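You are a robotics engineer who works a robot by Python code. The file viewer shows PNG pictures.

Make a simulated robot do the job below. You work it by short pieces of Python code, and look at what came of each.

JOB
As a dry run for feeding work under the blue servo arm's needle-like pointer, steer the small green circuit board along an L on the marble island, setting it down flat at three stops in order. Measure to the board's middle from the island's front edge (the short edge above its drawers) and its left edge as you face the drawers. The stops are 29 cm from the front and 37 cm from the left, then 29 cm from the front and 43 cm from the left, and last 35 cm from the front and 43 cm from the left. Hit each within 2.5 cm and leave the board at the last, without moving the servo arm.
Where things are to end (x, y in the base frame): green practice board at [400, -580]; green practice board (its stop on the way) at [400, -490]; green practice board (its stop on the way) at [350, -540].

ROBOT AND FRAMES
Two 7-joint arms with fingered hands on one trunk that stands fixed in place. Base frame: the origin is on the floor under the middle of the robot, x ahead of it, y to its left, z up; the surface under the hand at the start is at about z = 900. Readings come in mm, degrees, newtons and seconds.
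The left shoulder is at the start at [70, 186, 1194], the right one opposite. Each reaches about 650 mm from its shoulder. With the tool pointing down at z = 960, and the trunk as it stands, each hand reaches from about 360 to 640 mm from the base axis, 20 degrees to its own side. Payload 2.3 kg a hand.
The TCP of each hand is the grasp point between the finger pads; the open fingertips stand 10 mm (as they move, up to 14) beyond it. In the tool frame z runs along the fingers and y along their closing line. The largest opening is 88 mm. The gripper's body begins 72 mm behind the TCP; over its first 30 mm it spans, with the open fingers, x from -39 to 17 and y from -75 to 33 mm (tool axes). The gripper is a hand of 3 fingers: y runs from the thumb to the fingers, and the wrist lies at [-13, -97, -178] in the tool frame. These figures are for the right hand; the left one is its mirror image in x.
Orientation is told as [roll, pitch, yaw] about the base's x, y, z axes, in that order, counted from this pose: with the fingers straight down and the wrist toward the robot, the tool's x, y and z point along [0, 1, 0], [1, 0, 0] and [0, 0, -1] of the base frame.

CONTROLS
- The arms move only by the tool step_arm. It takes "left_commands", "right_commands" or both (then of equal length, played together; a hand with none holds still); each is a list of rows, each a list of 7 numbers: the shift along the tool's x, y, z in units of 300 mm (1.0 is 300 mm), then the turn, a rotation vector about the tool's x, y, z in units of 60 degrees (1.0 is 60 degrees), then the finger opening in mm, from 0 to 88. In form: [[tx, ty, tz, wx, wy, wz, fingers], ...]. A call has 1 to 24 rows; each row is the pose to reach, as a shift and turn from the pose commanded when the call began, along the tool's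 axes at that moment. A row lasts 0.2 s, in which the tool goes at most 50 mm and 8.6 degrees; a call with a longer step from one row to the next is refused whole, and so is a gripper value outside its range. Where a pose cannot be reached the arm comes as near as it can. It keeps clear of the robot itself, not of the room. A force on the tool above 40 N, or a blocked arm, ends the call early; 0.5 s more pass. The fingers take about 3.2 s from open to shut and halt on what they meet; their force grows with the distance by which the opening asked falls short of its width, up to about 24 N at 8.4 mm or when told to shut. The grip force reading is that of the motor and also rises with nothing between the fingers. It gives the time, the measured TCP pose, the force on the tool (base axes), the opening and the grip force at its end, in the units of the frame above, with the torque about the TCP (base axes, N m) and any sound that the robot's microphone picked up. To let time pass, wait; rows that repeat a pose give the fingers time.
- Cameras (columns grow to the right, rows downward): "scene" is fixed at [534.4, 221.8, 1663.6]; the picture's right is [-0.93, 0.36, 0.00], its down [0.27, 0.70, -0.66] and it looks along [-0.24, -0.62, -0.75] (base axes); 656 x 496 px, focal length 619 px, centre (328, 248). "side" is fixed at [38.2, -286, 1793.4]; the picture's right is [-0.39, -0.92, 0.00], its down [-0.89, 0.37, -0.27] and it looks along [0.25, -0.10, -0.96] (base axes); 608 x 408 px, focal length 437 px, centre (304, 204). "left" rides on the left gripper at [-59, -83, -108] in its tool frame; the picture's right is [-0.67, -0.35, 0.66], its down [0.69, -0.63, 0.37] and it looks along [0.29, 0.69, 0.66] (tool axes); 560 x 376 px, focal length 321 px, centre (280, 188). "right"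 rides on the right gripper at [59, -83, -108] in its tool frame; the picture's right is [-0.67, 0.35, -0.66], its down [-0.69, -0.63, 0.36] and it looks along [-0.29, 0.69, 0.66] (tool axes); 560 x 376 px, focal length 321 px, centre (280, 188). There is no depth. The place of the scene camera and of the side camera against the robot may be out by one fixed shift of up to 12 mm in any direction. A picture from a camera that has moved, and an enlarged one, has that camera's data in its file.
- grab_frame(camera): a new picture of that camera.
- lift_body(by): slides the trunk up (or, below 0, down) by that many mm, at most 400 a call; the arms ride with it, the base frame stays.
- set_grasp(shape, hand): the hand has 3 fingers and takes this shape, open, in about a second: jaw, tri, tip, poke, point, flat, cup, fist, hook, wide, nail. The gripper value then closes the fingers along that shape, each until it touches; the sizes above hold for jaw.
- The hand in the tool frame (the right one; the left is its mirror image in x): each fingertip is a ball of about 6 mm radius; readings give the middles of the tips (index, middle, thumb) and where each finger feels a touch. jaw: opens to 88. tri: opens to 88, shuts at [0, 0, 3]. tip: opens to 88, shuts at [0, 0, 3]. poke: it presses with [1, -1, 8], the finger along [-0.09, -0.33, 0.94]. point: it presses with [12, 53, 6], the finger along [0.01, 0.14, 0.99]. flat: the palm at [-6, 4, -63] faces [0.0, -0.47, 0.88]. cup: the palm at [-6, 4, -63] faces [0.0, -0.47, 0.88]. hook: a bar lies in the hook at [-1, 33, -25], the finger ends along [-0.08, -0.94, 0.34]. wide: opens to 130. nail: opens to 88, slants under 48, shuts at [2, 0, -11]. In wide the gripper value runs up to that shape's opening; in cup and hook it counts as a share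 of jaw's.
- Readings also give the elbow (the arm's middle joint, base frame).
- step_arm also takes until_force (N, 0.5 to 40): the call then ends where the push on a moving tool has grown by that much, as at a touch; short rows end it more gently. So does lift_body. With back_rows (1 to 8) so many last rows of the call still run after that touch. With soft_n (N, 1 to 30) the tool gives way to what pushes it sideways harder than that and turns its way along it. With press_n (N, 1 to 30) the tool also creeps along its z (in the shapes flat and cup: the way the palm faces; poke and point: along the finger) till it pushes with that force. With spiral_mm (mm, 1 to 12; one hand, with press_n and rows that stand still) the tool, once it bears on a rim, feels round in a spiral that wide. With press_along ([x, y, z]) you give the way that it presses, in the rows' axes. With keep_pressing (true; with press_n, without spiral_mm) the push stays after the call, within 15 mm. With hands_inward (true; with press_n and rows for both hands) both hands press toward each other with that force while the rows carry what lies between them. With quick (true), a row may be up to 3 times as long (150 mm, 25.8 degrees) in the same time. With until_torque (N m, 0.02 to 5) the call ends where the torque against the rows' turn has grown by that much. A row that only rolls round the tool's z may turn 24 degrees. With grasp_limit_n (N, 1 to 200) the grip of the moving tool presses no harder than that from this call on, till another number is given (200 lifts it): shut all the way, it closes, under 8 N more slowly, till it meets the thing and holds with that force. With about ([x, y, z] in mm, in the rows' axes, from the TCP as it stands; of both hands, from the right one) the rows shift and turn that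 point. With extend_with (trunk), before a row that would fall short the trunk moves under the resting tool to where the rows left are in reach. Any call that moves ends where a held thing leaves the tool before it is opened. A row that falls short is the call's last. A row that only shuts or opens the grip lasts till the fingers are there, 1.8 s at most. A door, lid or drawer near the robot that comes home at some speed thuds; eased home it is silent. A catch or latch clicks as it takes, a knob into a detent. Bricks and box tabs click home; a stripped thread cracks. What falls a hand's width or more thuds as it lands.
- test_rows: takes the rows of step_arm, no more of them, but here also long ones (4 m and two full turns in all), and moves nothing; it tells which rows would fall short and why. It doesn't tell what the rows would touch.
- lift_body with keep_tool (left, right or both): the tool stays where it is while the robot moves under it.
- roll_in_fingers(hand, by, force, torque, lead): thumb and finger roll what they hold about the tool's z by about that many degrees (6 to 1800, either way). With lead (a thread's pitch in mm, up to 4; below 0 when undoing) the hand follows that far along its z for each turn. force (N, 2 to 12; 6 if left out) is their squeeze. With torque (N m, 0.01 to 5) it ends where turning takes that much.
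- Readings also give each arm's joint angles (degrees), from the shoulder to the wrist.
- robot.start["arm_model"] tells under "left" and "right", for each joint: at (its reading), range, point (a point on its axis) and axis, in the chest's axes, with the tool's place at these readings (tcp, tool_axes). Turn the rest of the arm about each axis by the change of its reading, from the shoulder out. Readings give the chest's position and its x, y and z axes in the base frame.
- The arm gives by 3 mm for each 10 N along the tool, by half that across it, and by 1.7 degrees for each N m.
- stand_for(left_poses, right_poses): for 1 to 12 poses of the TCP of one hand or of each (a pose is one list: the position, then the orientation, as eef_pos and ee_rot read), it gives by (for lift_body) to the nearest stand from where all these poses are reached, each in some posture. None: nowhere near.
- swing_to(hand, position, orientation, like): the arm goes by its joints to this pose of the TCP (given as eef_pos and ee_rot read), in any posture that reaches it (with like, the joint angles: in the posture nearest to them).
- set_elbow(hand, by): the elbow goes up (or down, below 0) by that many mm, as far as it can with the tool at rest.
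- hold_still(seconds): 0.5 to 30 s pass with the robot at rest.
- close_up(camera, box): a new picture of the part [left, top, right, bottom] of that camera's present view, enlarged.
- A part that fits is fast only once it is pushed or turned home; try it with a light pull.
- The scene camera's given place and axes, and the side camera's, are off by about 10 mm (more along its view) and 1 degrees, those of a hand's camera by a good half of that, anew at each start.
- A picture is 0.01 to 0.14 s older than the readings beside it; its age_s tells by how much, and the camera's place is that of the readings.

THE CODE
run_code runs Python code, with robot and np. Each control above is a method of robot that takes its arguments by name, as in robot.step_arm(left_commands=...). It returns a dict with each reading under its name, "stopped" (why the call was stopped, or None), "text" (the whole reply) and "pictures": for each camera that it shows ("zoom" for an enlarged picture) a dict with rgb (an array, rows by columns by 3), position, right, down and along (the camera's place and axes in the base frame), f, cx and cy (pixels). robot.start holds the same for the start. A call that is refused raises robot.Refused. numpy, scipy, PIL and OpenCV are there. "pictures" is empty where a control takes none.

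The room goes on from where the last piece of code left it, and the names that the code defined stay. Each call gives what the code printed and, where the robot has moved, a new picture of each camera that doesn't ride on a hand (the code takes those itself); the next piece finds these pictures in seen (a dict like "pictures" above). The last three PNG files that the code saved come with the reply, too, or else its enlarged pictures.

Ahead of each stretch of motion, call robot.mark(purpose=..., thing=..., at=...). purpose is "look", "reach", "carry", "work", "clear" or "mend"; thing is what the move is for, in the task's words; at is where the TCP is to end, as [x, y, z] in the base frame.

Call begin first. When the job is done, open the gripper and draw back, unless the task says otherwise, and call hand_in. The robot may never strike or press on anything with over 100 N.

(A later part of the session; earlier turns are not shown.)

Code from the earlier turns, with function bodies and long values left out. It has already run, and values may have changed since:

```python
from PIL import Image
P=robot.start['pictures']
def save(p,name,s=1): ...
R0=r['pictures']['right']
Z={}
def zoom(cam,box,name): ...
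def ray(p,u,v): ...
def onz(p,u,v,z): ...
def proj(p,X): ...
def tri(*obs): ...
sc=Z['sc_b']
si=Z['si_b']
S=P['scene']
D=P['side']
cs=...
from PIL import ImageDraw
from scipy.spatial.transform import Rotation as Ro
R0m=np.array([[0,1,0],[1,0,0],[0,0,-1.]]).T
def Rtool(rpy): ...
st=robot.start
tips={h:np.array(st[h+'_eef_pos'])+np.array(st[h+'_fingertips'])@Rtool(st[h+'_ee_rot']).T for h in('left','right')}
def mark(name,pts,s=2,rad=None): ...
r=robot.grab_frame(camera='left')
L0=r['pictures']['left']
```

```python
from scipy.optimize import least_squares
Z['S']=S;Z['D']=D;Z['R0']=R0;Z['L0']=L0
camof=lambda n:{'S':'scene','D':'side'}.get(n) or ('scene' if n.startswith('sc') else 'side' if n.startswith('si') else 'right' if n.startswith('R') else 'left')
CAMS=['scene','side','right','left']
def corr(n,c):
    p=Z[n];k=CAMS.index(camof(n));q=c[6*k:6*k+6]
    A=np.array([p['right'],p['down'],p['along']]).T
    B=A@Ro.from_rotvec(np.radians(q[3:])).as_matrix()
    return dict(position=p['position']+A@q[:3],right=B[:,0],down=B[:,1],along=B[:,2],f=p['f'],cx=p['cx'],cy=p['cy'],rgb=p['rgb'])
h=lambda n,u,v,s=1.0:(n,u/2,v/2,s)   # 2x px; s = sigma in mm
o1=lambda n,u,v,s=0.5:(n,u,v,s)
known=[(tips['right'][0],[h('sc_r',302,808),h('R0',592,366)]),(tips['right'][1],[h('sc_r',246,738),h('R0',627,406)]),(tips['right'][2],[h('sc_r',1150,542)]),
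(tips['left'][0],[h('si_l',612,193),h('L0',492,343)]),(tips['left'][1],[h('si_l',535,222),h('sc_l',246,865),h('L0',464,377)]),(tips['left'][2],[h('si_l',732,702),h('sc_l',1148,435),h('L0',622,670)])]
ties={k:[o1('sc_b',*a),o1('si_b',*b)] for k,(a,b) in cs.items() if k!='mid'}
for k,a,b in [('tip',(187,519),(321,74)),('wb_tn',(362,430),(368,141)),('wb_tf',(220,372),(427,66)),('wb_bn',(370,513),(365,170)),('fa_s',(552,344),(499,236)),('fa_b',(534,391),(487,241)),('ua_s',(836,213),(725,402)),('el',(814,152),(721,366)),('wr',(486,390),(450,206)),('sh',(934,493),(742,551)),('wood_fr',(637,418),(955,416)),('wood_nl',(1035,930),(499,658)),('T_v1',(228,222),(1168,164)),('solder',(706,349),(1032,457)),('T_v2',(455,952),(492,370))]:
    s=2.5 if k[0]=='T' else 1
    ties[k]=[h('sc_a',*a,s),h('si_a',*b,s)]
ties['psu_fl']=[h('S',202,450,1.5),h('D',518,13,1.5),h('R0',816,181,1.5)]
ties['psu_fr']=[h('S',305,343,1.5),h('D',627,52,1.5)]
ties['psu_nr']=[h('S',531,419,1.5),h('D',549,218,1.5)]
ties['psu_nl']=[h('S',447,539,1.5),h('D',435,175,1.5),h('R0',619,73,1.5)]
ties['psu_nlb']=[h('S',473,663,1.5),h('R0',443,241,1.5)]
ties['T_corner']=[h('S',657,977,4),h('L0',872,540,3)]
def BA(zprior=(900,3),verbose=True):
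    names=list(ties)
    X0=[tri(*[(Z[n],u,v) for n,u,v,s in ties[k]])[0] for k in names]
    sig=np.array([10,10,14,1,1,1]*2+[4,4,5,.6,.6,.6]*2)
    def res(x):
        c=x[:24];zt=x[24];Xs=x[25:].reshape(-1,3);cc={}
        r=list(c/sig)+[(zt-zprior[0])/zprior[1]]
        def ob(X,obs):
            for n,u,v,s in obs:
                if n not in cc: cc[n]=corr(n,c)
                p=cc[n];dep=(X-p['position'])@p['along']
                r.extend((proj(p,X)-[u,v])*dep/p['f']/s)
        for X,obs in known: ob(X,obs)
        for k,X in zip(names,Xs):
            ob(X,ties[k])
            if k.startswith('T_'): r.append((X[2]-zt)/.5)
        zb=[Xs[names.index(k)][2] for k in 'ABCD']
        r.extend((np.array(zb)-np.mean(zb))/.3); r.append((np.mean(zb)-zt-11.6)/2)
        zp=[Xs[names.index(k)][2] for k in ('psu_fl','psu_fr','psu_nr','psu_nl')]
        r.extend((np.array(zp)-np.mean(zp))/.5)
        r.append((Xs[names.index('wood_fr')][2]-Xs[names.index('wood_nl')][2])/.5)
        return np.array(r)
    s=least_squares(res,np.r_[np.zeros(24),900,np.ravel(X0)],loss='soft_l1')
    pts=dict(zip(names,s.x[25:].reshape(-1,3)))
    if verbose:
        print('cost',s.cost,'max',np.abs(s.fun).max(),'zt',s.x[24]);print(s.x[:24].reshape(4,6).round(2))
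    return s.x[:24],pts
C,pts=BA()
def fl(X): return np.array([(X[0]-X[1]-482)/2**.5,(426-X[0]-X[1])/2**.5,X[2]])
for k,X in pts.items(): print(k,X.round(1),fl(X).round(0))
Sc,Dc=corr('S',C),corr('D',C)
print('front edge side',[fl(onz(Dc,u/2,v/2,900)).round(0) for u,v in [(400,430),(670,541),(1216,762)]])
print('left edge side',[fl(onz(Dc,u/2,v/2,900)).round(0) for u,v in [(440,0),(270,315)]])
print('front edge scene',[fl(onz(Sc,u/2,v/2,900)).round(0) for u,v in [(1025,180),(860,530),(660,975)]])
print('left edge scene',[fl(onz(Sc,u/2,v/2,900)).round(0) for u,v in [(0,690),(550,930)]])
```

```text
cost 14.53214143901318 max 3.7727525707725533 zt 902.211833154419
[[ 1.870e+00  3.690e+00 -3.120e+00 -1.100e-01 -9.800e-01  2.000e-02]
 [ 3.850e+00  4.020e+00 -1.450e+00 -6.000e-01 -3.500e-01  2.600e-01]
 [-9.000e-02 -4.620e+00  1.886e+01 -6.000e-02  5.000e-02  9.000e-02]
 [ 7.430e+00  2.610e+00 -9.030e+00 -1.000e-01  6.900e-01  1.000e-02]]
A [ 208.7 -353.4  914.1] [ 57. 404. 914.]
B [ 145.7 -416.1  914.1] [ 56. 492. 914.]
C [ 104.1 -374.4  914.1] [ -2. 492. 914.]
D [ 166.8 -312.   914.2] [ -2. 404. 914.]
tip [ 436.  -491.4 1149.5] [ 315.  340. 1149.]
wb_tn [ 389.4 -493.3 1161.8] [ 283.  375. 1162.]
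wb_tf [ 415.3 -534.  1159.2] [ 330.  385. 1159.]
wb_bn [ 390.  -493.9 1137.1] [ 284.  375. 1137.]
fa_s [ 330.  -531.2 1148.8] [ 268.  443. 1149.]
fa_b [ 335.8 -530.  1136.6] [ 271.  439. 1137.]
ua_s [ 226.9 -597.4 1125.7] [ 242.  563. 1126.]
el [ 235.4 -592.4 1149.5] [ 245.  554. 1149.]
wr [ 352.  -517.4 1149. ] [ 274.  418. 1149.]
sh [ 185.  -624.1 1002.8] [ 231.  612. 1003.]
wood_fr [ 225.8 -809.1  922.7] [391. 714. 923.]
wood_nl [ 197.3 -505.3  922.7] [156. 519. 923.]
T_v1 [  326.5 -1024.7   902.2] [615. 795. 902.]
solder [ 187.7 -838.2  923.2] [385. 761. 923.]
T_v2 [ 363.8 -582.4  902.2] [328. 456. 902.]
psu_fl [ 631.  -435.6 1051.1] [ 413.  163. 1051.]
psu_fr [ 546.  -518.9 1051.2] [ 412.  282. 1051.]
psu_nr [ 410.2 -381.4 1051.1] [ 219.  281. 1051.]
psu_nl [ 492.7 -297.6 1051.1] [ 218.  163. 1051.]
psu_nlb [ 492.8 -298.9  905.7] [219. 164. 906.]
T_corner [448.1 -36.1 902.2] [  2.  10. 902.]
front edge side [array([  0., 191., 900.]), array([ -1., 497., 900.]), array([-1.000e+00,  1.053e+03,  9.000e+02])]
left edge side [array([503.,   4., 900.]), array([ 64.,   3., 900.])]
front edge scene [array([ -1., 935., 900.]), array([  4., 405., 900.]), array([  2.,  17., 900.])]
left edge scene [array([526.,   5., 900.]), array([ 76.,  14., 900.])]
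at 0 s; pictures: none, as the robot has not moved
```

```python
np.set_printoptions(suppress=True,precision=2,linewidth=160)
for X,obs in known:
    for n,u,v,s in obs: print(n,(u,v),'nom',proj(Z[n],X)-[u,v],'fit',proj(corr(n,C),X)-[u,v])
for k,obs in ties.items():
    if k.startswith('psu') or k=='T_corner':
        for n,u,v,s in obs: print(k,n,(u,v),'nom',proj(Z[n],pts[k])-[u,v],'fit',proj(corr(n,C),pts[k])-[u,v])
zoom('right',[200,20,440,230],'R_a');mark('R_a',tips['right'])
zoom('scene',[340,0,600,215],'sc_arm');mark('sc_arm',[])
```

```text
sc_r (151.0, 404.0) nom [-62.66  27.51] fit [-2.5   3.13]
R0 (296.0, 183.0) nom [-1.31 -6.71] fit [0.32 0.76]
sc_r (123.0, 369.0) nom [-58.93  22.47] fit [ 1.39 -1.57]
R0 (313.5, 203.0) nom [ -3.88 -10.57] fit [-0.58 -1.5 ]
sc_r (575.0, 271.0) nom [-59.17  23.73] fit [ 0.63 -0.68]
si_l (306.0, 96.5) nom [-5.7  29.69] fit [0.06 1.82]
L0 (246.0, 171.5) nom [15.98  5.49] fit [0.32 1.01]
si_l (267.5, 111.0) nom [-5.82 26.18] fit [ 0.33 -1.5 ]
sc_l (123.0, 432.5) nom [-46.29  34.37] fit [-2.58  1.31]
L0 (232.0, 188.5) nom [14.5   3.68] fit [-0.15 -1.37]
si_l (366.0, 351.0) nom [-7.79 29.45] fit [-0.19  0.07]
sc_l (574.0, 217.5) nom [-39.44  24.04] fit [ 2.02 -3.95]
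L0 (311.0, 335.0) nom [27.88 21.1 ] fit [-0.14  0.76]
psu_fl S (101.0, 225.0) nom [-11.55   3.08] fit [-0.02 -0.47]
psu_fl D (259.0, 6.5) nom [-0.06  6.75] fit [-0.27 -0.07]
psu_fl R0 (408.0, 90.5) nom [-5.49  1.53] fit [-0.31  0.24]
psu_fr S (152.5, 171.5) nom [-10.68   3.34] fit [0.08 0.37]
psu_fr D (313.5, 26.0) nom [0.18 7.02] fit [ 0.16 -0.07]
psu_nr S (265.5, 209.5) nom [-8.74  3.9 ] fit [0.84 0.31]
psu_nr D (274.5, 109.0) nom [-0.12  5.84] fit [ 0.1  -0.74]
psu_nl S (223.5, 269.5) nom [-10.11   3.9 ] fit [-0.22 -0.27]
psu_nl D (217.5, 87.5) nom [-0.18  6.39] fit [-0.    0.14]
psu_nl R0 (309.5, 36.5) nom [-1.59  4.73] fit [-0.1  -0.22]
psu_nlb S (236.5, 331.5) nom [-9.56  4.62] fit [0.37 0.41]
psu_nlb R0 (221.5, 120.5) nom [ 3.74 -0.25] fit [0.73 0.03]
T_corner S (328.5, 488.5) nom [-9.85  8.96] fit [-0.7   3.52]
T_corner L0 (436.0, 270.0) nom [22.3   7.19] fit [ 2.32 -0.15]
R_a (376, 560, 3) 575.1 208.4 300.8
R_a 0 469 560
R_a 1 523 617
R_a 2 188 1206
sc_arm (496, 656, 3) 1428.4 0.4 572.1
at 0 s; pictures: R_a.png, sc_arm.png
```

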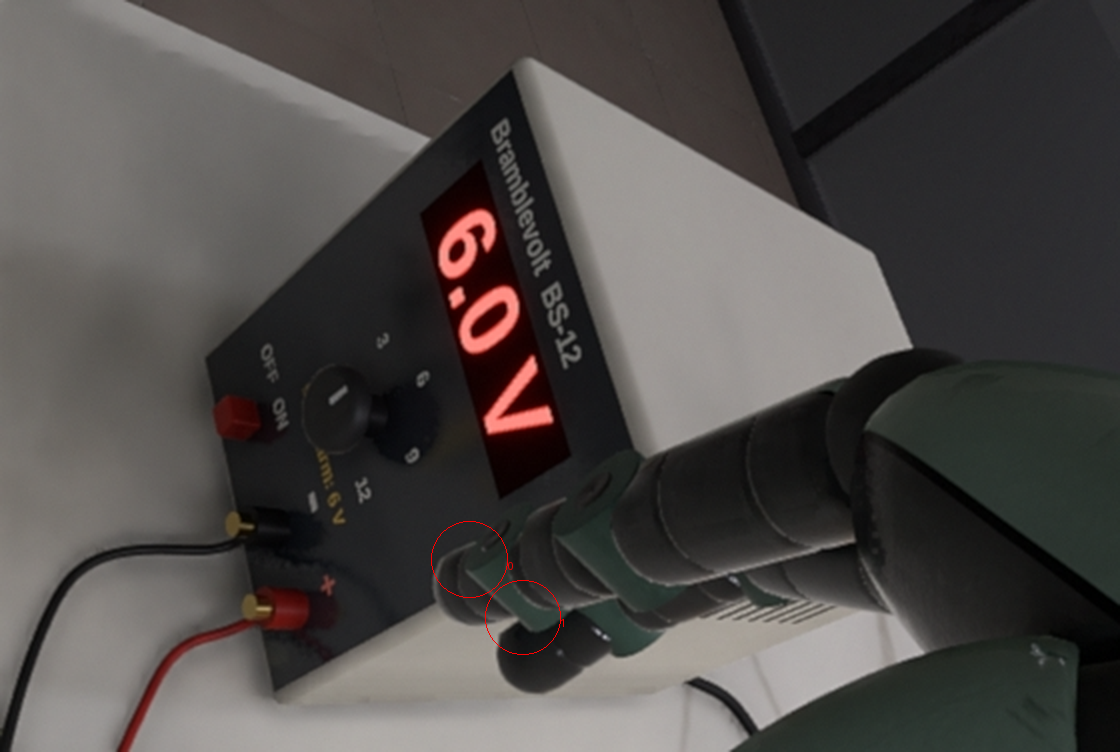

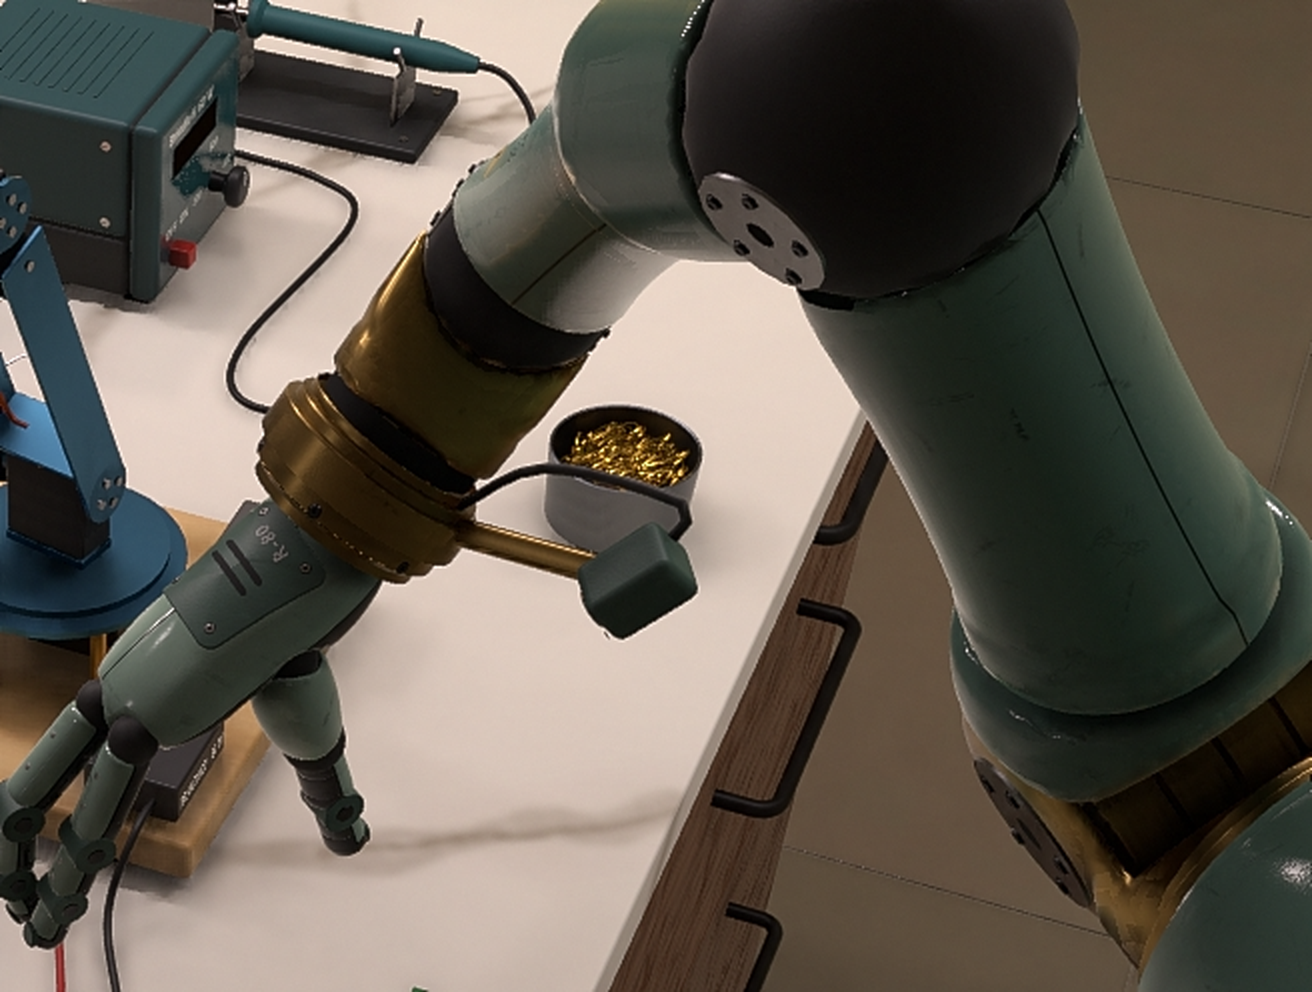

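```python
def xy(f,l): 
    a=482+f*2**.5;b=426-l*2**.5
    return np.array([(a+b)/2,(b-a)/2])
stops=[xy(290,370),xy(290,430),xy(350,430)];print(stops)
B0=np.mean([pts[k] for k in 'ABCD'],0);print(B0)
cur=dict(p=np.array(st['right_eef_pos']),R=Rtool(st['right_ee_rot']))
def row(p,R,g,c=None):
    c=c or cur
    return list(c['R'].T@(np.array(p)-c['p'])/300)+list(np.degrees(Ro.from_matrix(c['R'].T@R).as_rotvec())/60)+[float(g)]
Rg=Rtool([0,0,-45])
poses=[[B0[0],B0[1],914,0,0,-45],[B0[0],B0[1],960,0,0,-45]]+[[s[0],s[1],914,0,0,-45] for s in stops]
for p in poses:
    print(p,robot.stand_for(right_poses=[p])['text'])
    print('   ',robot.test_rows(right_commands=[row(p[:3],Rtool(p[3:]),80)])['text'])
print(robot.stand_for(right_poses=poses)['text'])
print(robot.stand_for(right_poses=poses[2:])['text'])
```

```text
[array([ 397.43, -494.69]), array([ 355.01, -537.12]), array([ 397.43, -579.54])]
[ 156.3  -363.97  914.12]
[np.float64(156.30436441223), np.float64(-363.9748747052707), 914, 0, 0, -45] by: -300.0
    right hand would fall short: row 1 (row 1: joint 4 at its end (1 is at the shoulder); short by 156.0 mm and 36.0 degrees; the last pose is in reach with the trunk moved by 50.0 mm; with extend_with the robot looks for a place from which the rows are in reach)
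right fingertips at the last pose, as now bent (base frame): [[193.0, -395.0, 914.0], [184.0, -406.0, 913.0], [120.0, -329.0, 915.0]]
[np.float64(156.30436441223), np.float64(-363.9748747052707), 960, 0, 0, -45] by: -300.0
    right hand would fall short: row 1 (row 1: joint 4 at its end (1 is at the shoulder); short by 126.0 mm and 35.0 degrees; the last pose is in reach with the trunk moved by -200.0 mm; with extend_with the robot looks for a place from which the rows are in reach)
right fingertips at the last pose, as now bent (base frame): [[193.0, -395.0, 960.0], [184.0, -406.0, 959.0], [120.0, -328.0, 961.0]]
[np.float64(397.4314575050762), np.float64(-494.6904755831214), 914, 0, 0, -45] by: -100.0
    every row is in reach
right fingertips at the last pose, as now bent (base frame): [[434.0, -526.0, 915.0], [425.0, -537.0, 914.0], [361.0, -460.0, 915.0]]
[np.float64(355.00505063388334), np.float64(-537.1168824543142), 914, 0, 0, -45] by: -100.0
    every row is in reach
right fingertips at the last pose, as now bent (base frame): [[392.0, -569.0, 915.0], [383.0, -579.0, 914.0], [318.0, -502.0, 916.0]]
[np.float64(397.4314575050762), np.float64(-579.5432893255071), 914, 0, 0, -45] by: -100.0
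    every row is in reach
right fingertips at the last pose, as now bent (base frame): [[434.0, -611.0, 915.0], [425.0, -622.0, 914.0], [361.0, -545.0, 916.0]]
by: None
by: -100.0
at 0 s; pictures: scene, side
```

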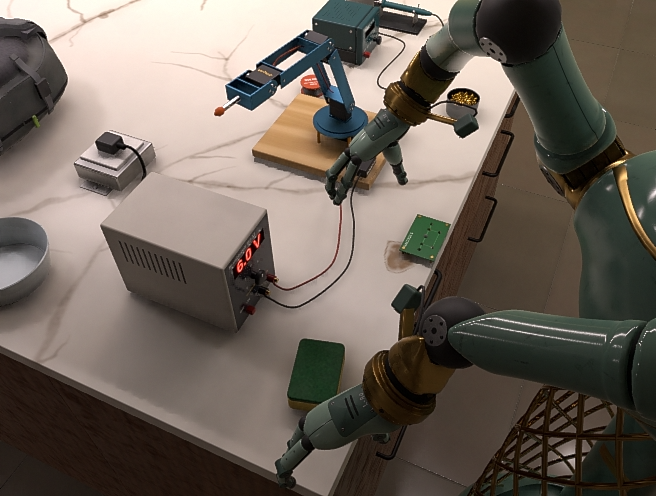

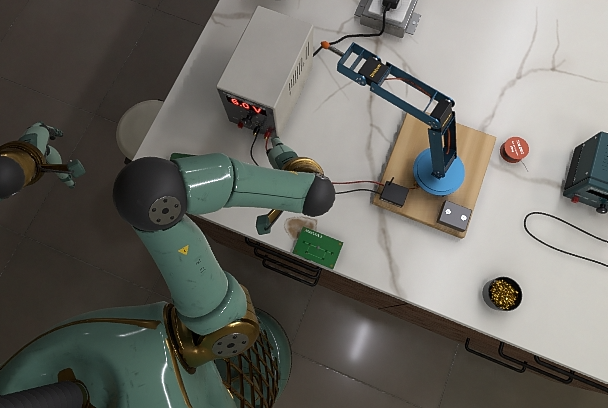

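```python
AM=st['arm_model']['right']
q0=np.array(AM['at']);JP=np.array(AM['point']);JA=np.array(AM['axis']);JA/=np.linalg.norm(JA,axis=1)[:,None];RG=np.array(AM['range'])
CH=np.array(st['chest position']);CA=np.array(st['chest axes']).T
def fk(q,ch=CH,ca=CA):
    R=np.eye(3);t=np.zeros(3);js=[]
    for i in range(7):
        js.append(R@JP[i]+t)
        Ri=Ro.from_rotvec(JA[i]*np.radians(q[i]-q0[i])).as_matrix()
        t=t+R@(JP[i]-Ri@JP[i]);R=R@Ri
    return ch+ca@(R@np.array(AM['tcp'])+t),ca@R@np.array(AM['tool_axes']).T,ch+np.array(js)@ca.T
print(fk(q0))
for e in (2,10,20,30,60,120,130,136,140,144):
    q=q0.copy();q[3]=e;j=fk(q)[2];print(e,np.linalg.norm(j[5]-j[1]).round(1),end='; ')
print()
def ik(p,R,qi,dz=0,w=0.02):
    ch=CH+[0,0,dz]
    def res(q):
        a,b,_=fk(q,ch)
        return np.r_[a-p,3*np.degrees(Ro.from_matrix(b@R.T).as_rotvec()),w*(q-qi)]
    s=least_squares(res,np.clip(qi,RG[:,0]+.01,RG[:,1]-.01),bounds=(RG[:,0],RG[:,1]))
    return s.x,np.linalg.norm(s.fun[:6])
for dz in (40,60,85):
    print('dz',dz)
    q=q0.copy();p0=cur['p']+[0,0,dz]
    way=[(p0,0),(np.array([235,-360,1030]),-15),(np.array([185,-368,965]),-35),(np.array([156,-364,940]),-45),(np.array([156,-364,914]),-45)]
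    for (a,ya),(b,yb) in zip(way[:-1],way[1:]):
        for t in (.5,1):
            p=a+(b-a)*t;y=ya+(yb-ya)*t
            q,e=ik(p,Rtool([0,0,y]),q,dz);j=fk(q,CH+[0,0,dz])[2]
            print(p.round(0),y,q.round(0),round(e,1),'elbow',j[3].round(0),'wrist',j[5].round(0))
```

```text
(array([ 265.73, -344.78, 1077.08]), array([[-0.,  1.,  0.],
       [ 1., -0., -0.],
       [-0.,  0., -1.]]), array([[  70.4 , -132.6 , 1194.09],
       [  70.4 , -186.3 , 1194.08],
       [ 106.04, -181.81, 1252.65],
       [ 195.29, -193.47, 1387.06],
       [ 195.35, -256.1 , 1352.84],
       [ 168.25, -357.32, 1254.66],
       [ 201.47, -357.43, 1210.82]]))
2 440.7; 10 442.3; 20 441.3; 30 436.9; 60 404.1; 120 260.3; 130 228.3; 136 208.2; 140 194.5; 144 180.6; 
dz 40
[ 252. -353. 1072.] -7.5 [142.   4. -71. 142. -79.  63.  39.] 0.0 elbow [ 215. -225. 1409.] wrist [ 155. -353. 1250.]
[ 235. -360. 1030.] -15 [136.  15. -66. 144. -65.  64.  28.] 2.7 elbow [ 228. -266. 1382.] wrist [ 139. -351. 1208.]
[ 210. -364.  998.] -25.0 [136.  29. -63. 144. -54.  62.  18.] 10.3 elbow [ 211. -315. 1363.] wrist [ 119. -350. 1174.]
[ 185 -368  965] -35 [138.  45. -60. 144. -41.  63.   5.] 10.8 elbow [ 177. -363. 1335.] wrist [  98. -338. 1140.]
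[ 170. -366.  952.] -40.0 [147.  56. -64. 144. -36.  63.  -6.] 12.4 elbow [ 139. -387. 1323.] wrist [  86. -330. 1125.]
[ 156 -364  940] -45 [158.  64. -72. 144. -32.  65. -13.] 12.1 elbow [ 107. -402. 1304.] wrist [  75. -319. 1112.]
[ 156. -364.  927.] -45.0 [162.  69. -73. 144. -27.  67. -20.] 4.5 elbow [  96. -408. 1289.] wrist [  77. -309. 1102.]
[ 156 -364  914] -45 [161.  73. -72. 143. -25.  69. -23.] 0.0 elbow [  92. -412. 1275.] wrist [  78. -305. 1092.]
dz 60
[ 252. -353. 1082.] -7.5 [140.   6. -69. 142. -76.  63.  36.] 0.0 elbow [ 221. -232. 1422.] wrist [ 155. -353. 1260.]
[ 235. -360. 1030.] -15 [130.  18. -62. 144. -58.  68.  24.] 0.0 elbow [ 240. -277. 1380.] wrist [ 138. -347. 1208.]
[ 210. -364.  998.] -25.0 [126.  30. -56. 144. -47.  70.  16.] 4.7 elbow [ 230. -319. 1353.] wrist [ 118. -341. 1174.]
[ 185 -368  965] -35 [119.  43. -48. 144. -35.  75.   9.] 1.8 elbow [ 214. -354. 1318.] wrist [  98. -325. 1142.]
[ 170. -366.  952.] -40.0 [117.  50. -44. 144. -30.  77.   5.] 1.9 elbow [ 198. -371. 1302.] wrist [  88. -316. 1129.]
[ 156 -364  940] -45 [114.  56. -40. 144. -26.  81.   2.] 0.1 elbow [ 182. -385. 1285.] wrist [  78. -305. 1118.]
[ 156. -364.  927.] -45.0 [111.  60. -35. 141. -25.  80.  -1.] 0.0 elbow [ 174. -391. 1274.] wrist [  79. -305. 1105.]
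[ 156 -364  914] -45 [108.  63. -30. 138. -24.  79.  -4.] 0.0 elbow [ 164. -396. 1263.] wrist [  79. -305. 1092.]
dz 85
[ 252. -353. 1094.] -7.5 [137.   8. -67. 142. -72.  65.  33.] 0.0 elbow [ 228. -241. 1437.] wrist [ 155. -353. 1272.]
[ 235. -360. 1030.] -15 [123.  22. -56. 142. -52.  71.  20.] 0.0 elbow [ 248. -291. 1381.] wrist [ 138. -347. 1208.]
[ 210. -364.  998.] -25.0 [116.  32. -48. 142. -40.  76.  15.] 0.0 elbow [ 243. -322. 1346.] wrist [ 117. -335. 1175.]
[ 185 -368  965] -35 [107.  42. -38. 140. -30.  79.  11.] 0.0 elbow [ 228. -351. 1309.] wrist [  98. -323. 1143.]
[ 170. -366.  952.] -40.0 [103.  48. -33. 139. -26.  82.   9.] 0.0 elbow [ 216. -364. 1292.] wrist [  88. -313. 1130.]
[ 156 -364  940] -45 [ 98.  53. -27. 138. -23.  84.   8.] 0.0 elbow [ 202. -375. 1276.] wrist [  79. -304. 1118.]
[ 156. -364.  927.] -45.0 [ 93.  55. -22. 135. -22.  83.   7.] 0.0 elbow [ 197. -378. 1265.] wrist [  79. -304. 1105.]
[ 156 -364  914] -45 [ 89.  56. -17. 132. -21.  82.   6.] 0.0 elbow [ 194. -379. 1254.] wrist [  79. -304. 1092.]
at 0 s; pictures: none, as the robot has not moved
```

```python
def show(r,extra=()):
    global last
    last=r
    for k in ('stopped','time_s','right_eef_pos','right_ee_rot','right_ft_force','right_torque','right_grip_width','right_grip_force','right_fingertips','right_joint angles','right_elbow','chest position','trunk travel left (down, up)')+tuple(extra):
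        print(k,r.get(k))
    for k in r:
        if k not in st and k!='pictures': print('NEW',k,r[k])
robot.mark(purpose='reach',thing='small green circuit board',at=[156,-364,915])
r=robot.lift_body(by=80,keep_tool='right');show(r)
cur=dict(p=np.array(r['right_eef_pos']),R=Rtool(r['right_ee_rot']))
from scipy.interpolate import CubicSpline
from scipy.spatial.transform import Slerp
def ease(n): 
    t=np.arange(1,n+1)/n; return 0.5*t+0.5*(3*t**2-2*t**3)
def bez(ps,t):
    ps=[np.array(p,float) for p in ps]
    while len(ps)>1: ps=[a+(b-a)*t for a,b in zip(ps[:-1],ps[1:])]
    return ps[0]
def slerp(Ra,Rb,t): return Slerp([0,1],Ro.from_matrix([Ra,Rb]))(min(1,max(0,t))).as_matrix()
pre=np.array([156.3,-364,945])
rows=[row(bez([cur['p'],[185,-370,985],pre],t),slerp(cur['R'],Rg,t),88-10*t) for t in ease(9)]
print(robot.test_rows(right_commands=rows)['text'])
```

```text
stopped None
time_s 1.7
right_eef_pos [270.9, -346.4, 1075.4]
right_ee_rot [0.2, 0.1, 0.1]
right_ft_force [0.3, -0.7, -0.1]
right_torque [-0.01, 0.04, 0.0]
right_grip_width 87.8
right_grip_force 0.0
right_fingertips [[4.5, 49.4, 2.3], [-8.9, 49.7, 2.7], [0.0, -50.2, 0.6]]
right_joint angles [137.3, 11.4, -61.3, 139.1, -72.5, 62.6, 27.8]
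right_elbow [228.7, -251.7, 1431.2]
chest position [6.4, -2.4, 1274.9]
trunk travel left (down, up) [-832.0, 8.0]
every row is in reach
right fingertips at the last pose, as now bent (base frame): [[192.0, -394.0, 943.0], [183.0, -405.0, 943.0], [119.0, -328.0, 944.0]]
at 2 s; pictures: scene, side
```

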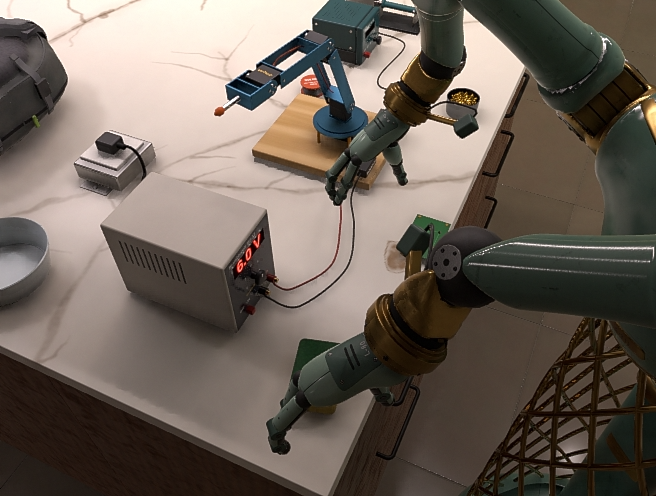

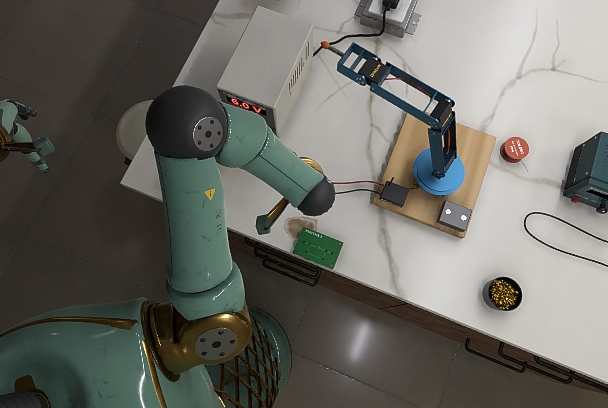

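```python
zoom('side',[95,150,185,215],'si_c');mark('si_c',[])
r=robot.step_arm(right_commands=rows);show(r)
def grab(name):
    r=robot.grab_frame(camera='right');Z[name]=r['pictures']['right'];return Z[name]
def tipsof(r,hd='right'): return np.array(r[hd+'_eef_pos'])+np.array(r[hd+'_fingertips'])@Rtool(r[hd+'_ee_rot']).T
def markc(name,ps,rad=None,s=2):
    Z['_t']=corr(name,C);mark('_t',ps,s,rad);import os;os.replace('_t.png',name+'.png')
T1=tipsof(r);print(T1)
grab('R1');markc('R1',list(T1)+[pts[k] for k in 'ABCD'],[6,6,6,1,1,1,1])
zoom('side',[265,200,370,290],'si_1');markc('si_1',list(T1))
```

```text
si_c (408, 608, 3) 2741.6 1333.4 339.0
stopped None
time_s 4.5
right_eef_pos [154.7, -363.0, 946.4]
right_ee_rot [-0.1, -0.3, -44.9]
right_ft_force [-1.1, 0.1, -0.6]
right_torque [0.0, -0.04, -0.01]
right_grip_width 76.4
right_grip_force 0.0
right_fingertips [[4.9, 45.6, 2.3], [-9.0, 45.1, 3.4], [-0.1, -46.9, 1.4]]
right_joint angles [110.6, 62.1, -34.7, 141.8, -25.9, 81.9, -3.1]
right_elbow [166.3, -393.9, 1288.7]
chest position [3.2, -3.4, 1273.0]
trunk travel left (down, up) [-832.0, 8.0]
NEW right joints allow a turn about the tool's z of [10.0, -320.0]
[[ 190.46 -391.73  944.33]
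 [ 180.3  -401.23  943.25]
 [ 121.41 -329.97  944.75]]
_t 0 596 378
_t 1 628 418
_t 2 432 788
_t 3 387 348
_t 4 619 566
_t 5 544 787
_t 6 217 542
si_1 (408, 608, 3) 1980.0 242.8 18.1
_t 0 671 219
_t 1 729 246
_t 2 535 620
at 5 s; pictures: scene, side, si_c.png, R1.png, si_1.png
```

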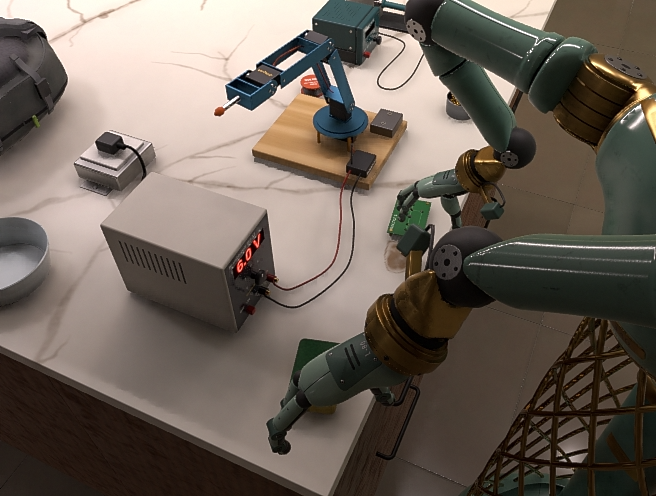

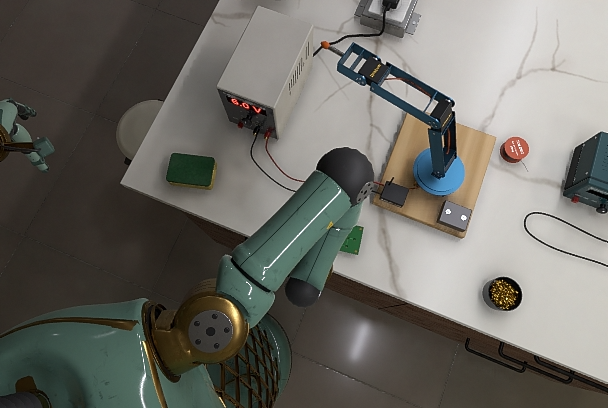

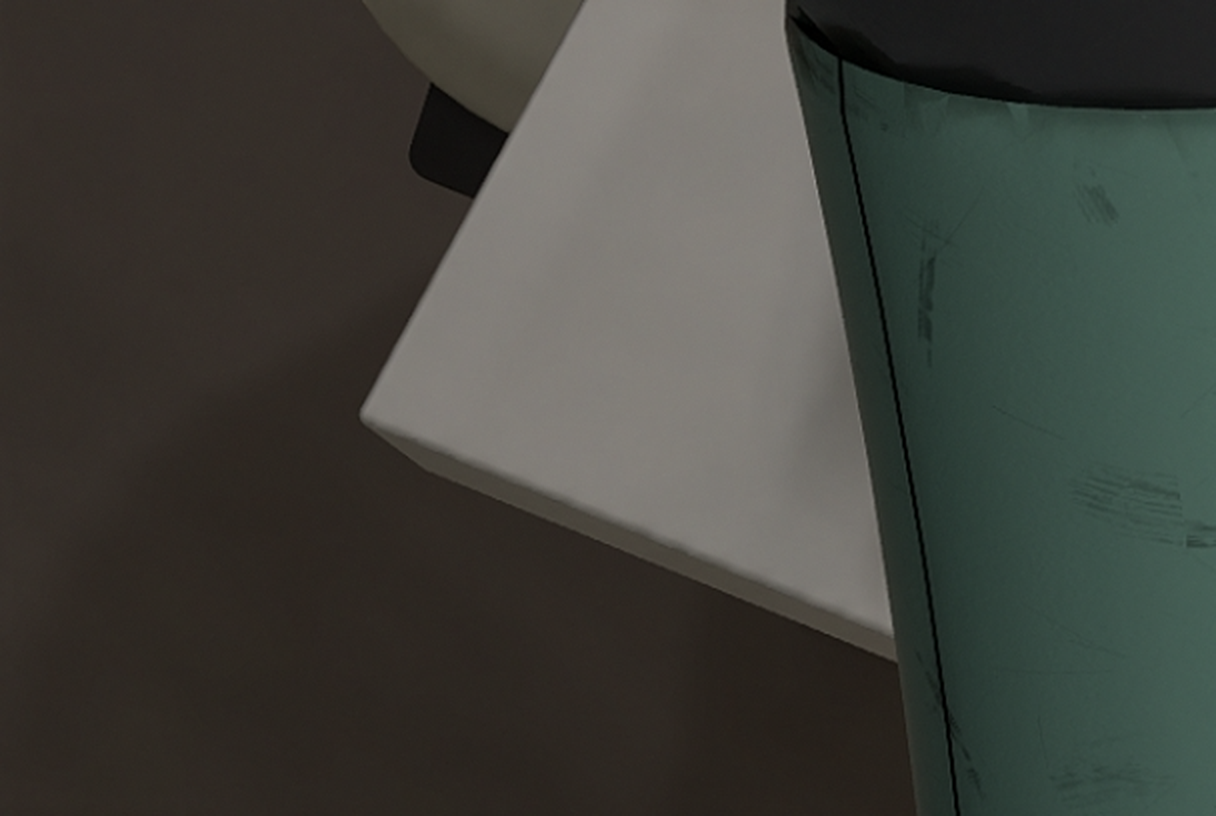

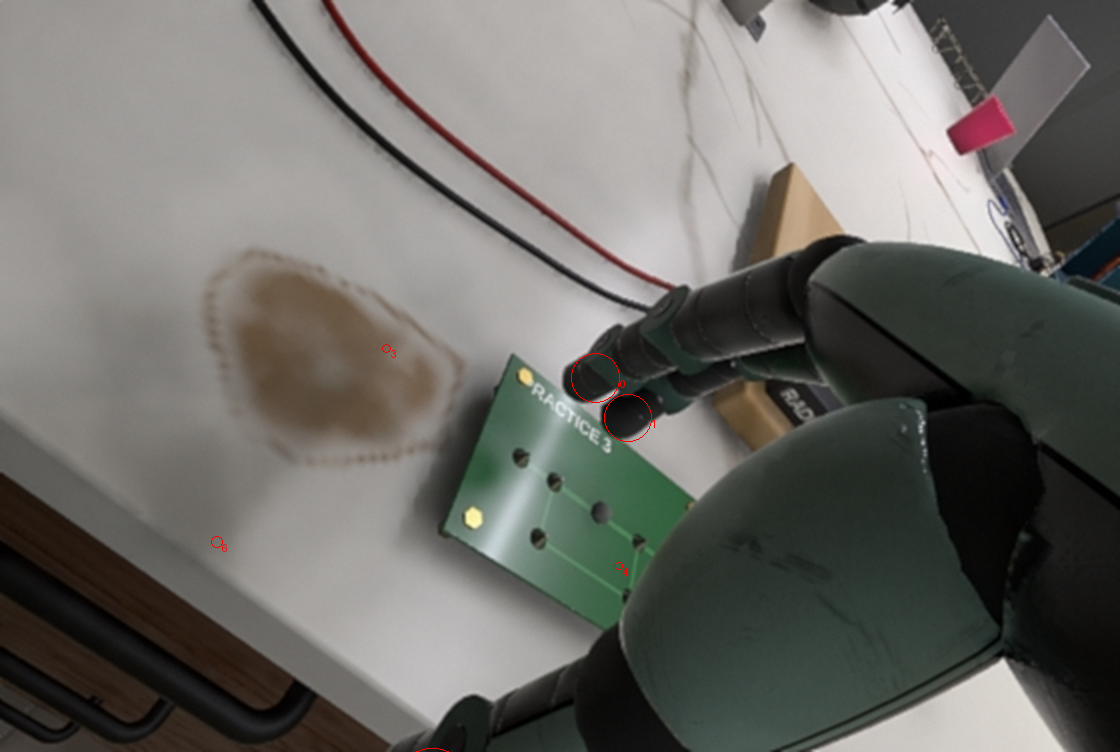

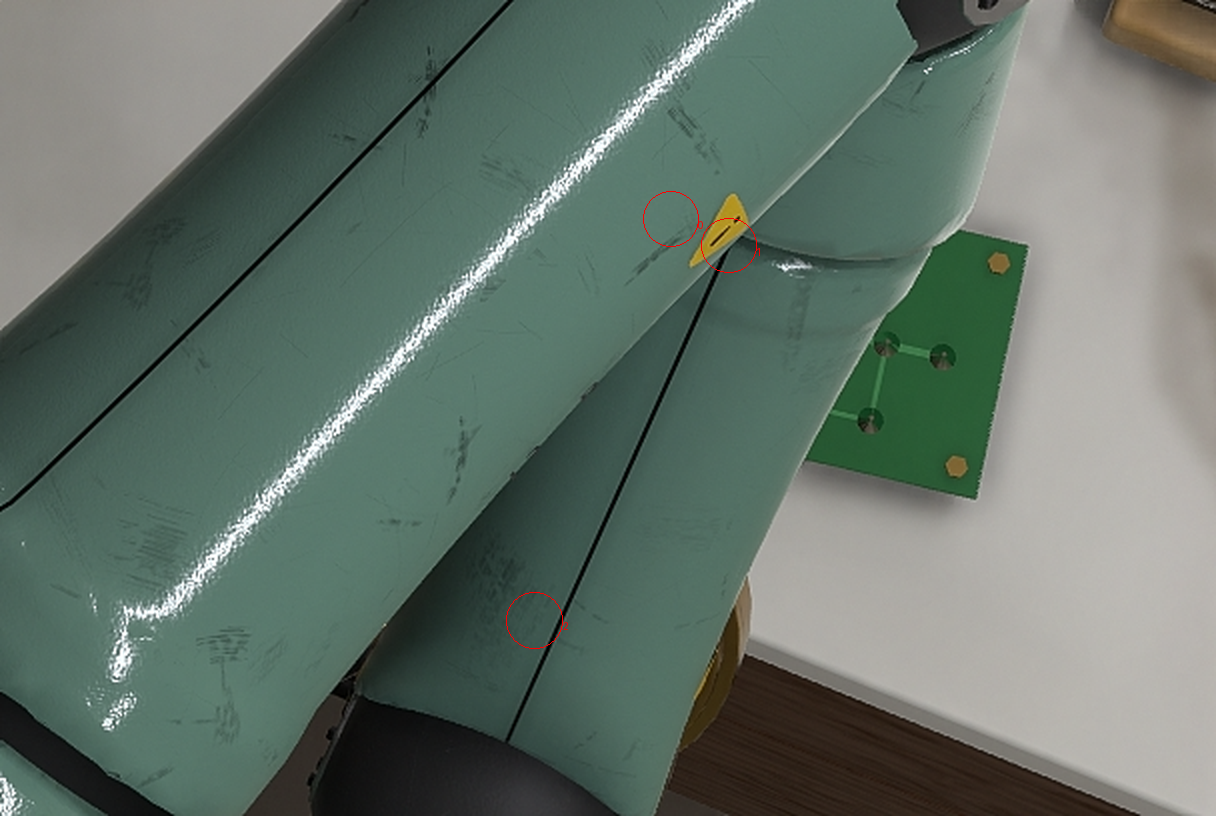

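```python
print(last['text'])
zoom('right',[195,160,375,330],'R1z');markc('R1z',list(T1))
zoom('scene',[375,170,475,250],'sc_1');markc('sc_1',list(T1))
zoom('side',[320,210,385,270],'si_2');markc('si_2',[])
print('corner',fl(onz(corr('si_c',C),180,207.5,902)))
```

```text
time_s: 4.5
left_eef_pos: [449.2, -2.8, 1162.2]
left_ee_rot: [0.1, 0.1, 0.0]
left_ft_force: [-0.6, -0.4, -0.1]
left_torque: [-0.01, 0.0, -0.01]
left_grip_width: 87.7
left_grip_force: 0.0
left_shape: jaw
left_fingertips: [[-4.9, 49.0, 2.0], [8.7, 50.5, 2.6], [-0.6, -49.8, 0.6]]
left_joint angles: [137.9, -0.3, 46.8, 94.0, 101.0, 46.8, -94.2]
left_elbow: [232.3, 168.2, 1429.1]
right_eef_pos: [154.7, -363.0, 946.4]
right_ee_rot: [-0.1, -0.3, -44.9]
right_ft_force: [-1.1, 0.1, -0.6]
right_torque: [0.0, -0.04, -0.01]
right_grip_width: 76.4
right_grip_force: 0.0
right_shape: jaw
right_fingertips: [[4.9, 45.6, 2.3], [-9.0, 45.1, 3.4], [-0.1, -46.9, 1.4]]
right_joint angles: [110.6, 62.1, -34.7, 141.8, -25.9, 81.9, -3.1]
right_elbow: [166.3, -393.9, 1288.7]
right joints allow a turn about the tool's z of: [10.0, -320.0]
trunk travel left (down, up): [-832.0, 8.0]
chest position: [3.2, -3.4, 1273.0]
chest axes: [[1.0, 0.0, -0.0034], [0.0, 1.0, 0.0028], [0.0034, -0.0028, 1.0]]
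R1z (376, 560, 3) 710.4 268.9 61.9
_t 0 617 128
_t 1 688 216
_t 2 256 1035
sc_1 (496, 656, 3) 3838.9 -273.4 483.6
_t 0 356 593
_t 1 396 531
_t 2 1055 777
si_2 (408, 608, 3) 2970.0 -25.8 -40.8
corner [ -0.6    2.33 902.  ]
at 5 s; pictures: R1z.png, sc_1.png, si_2.png
```

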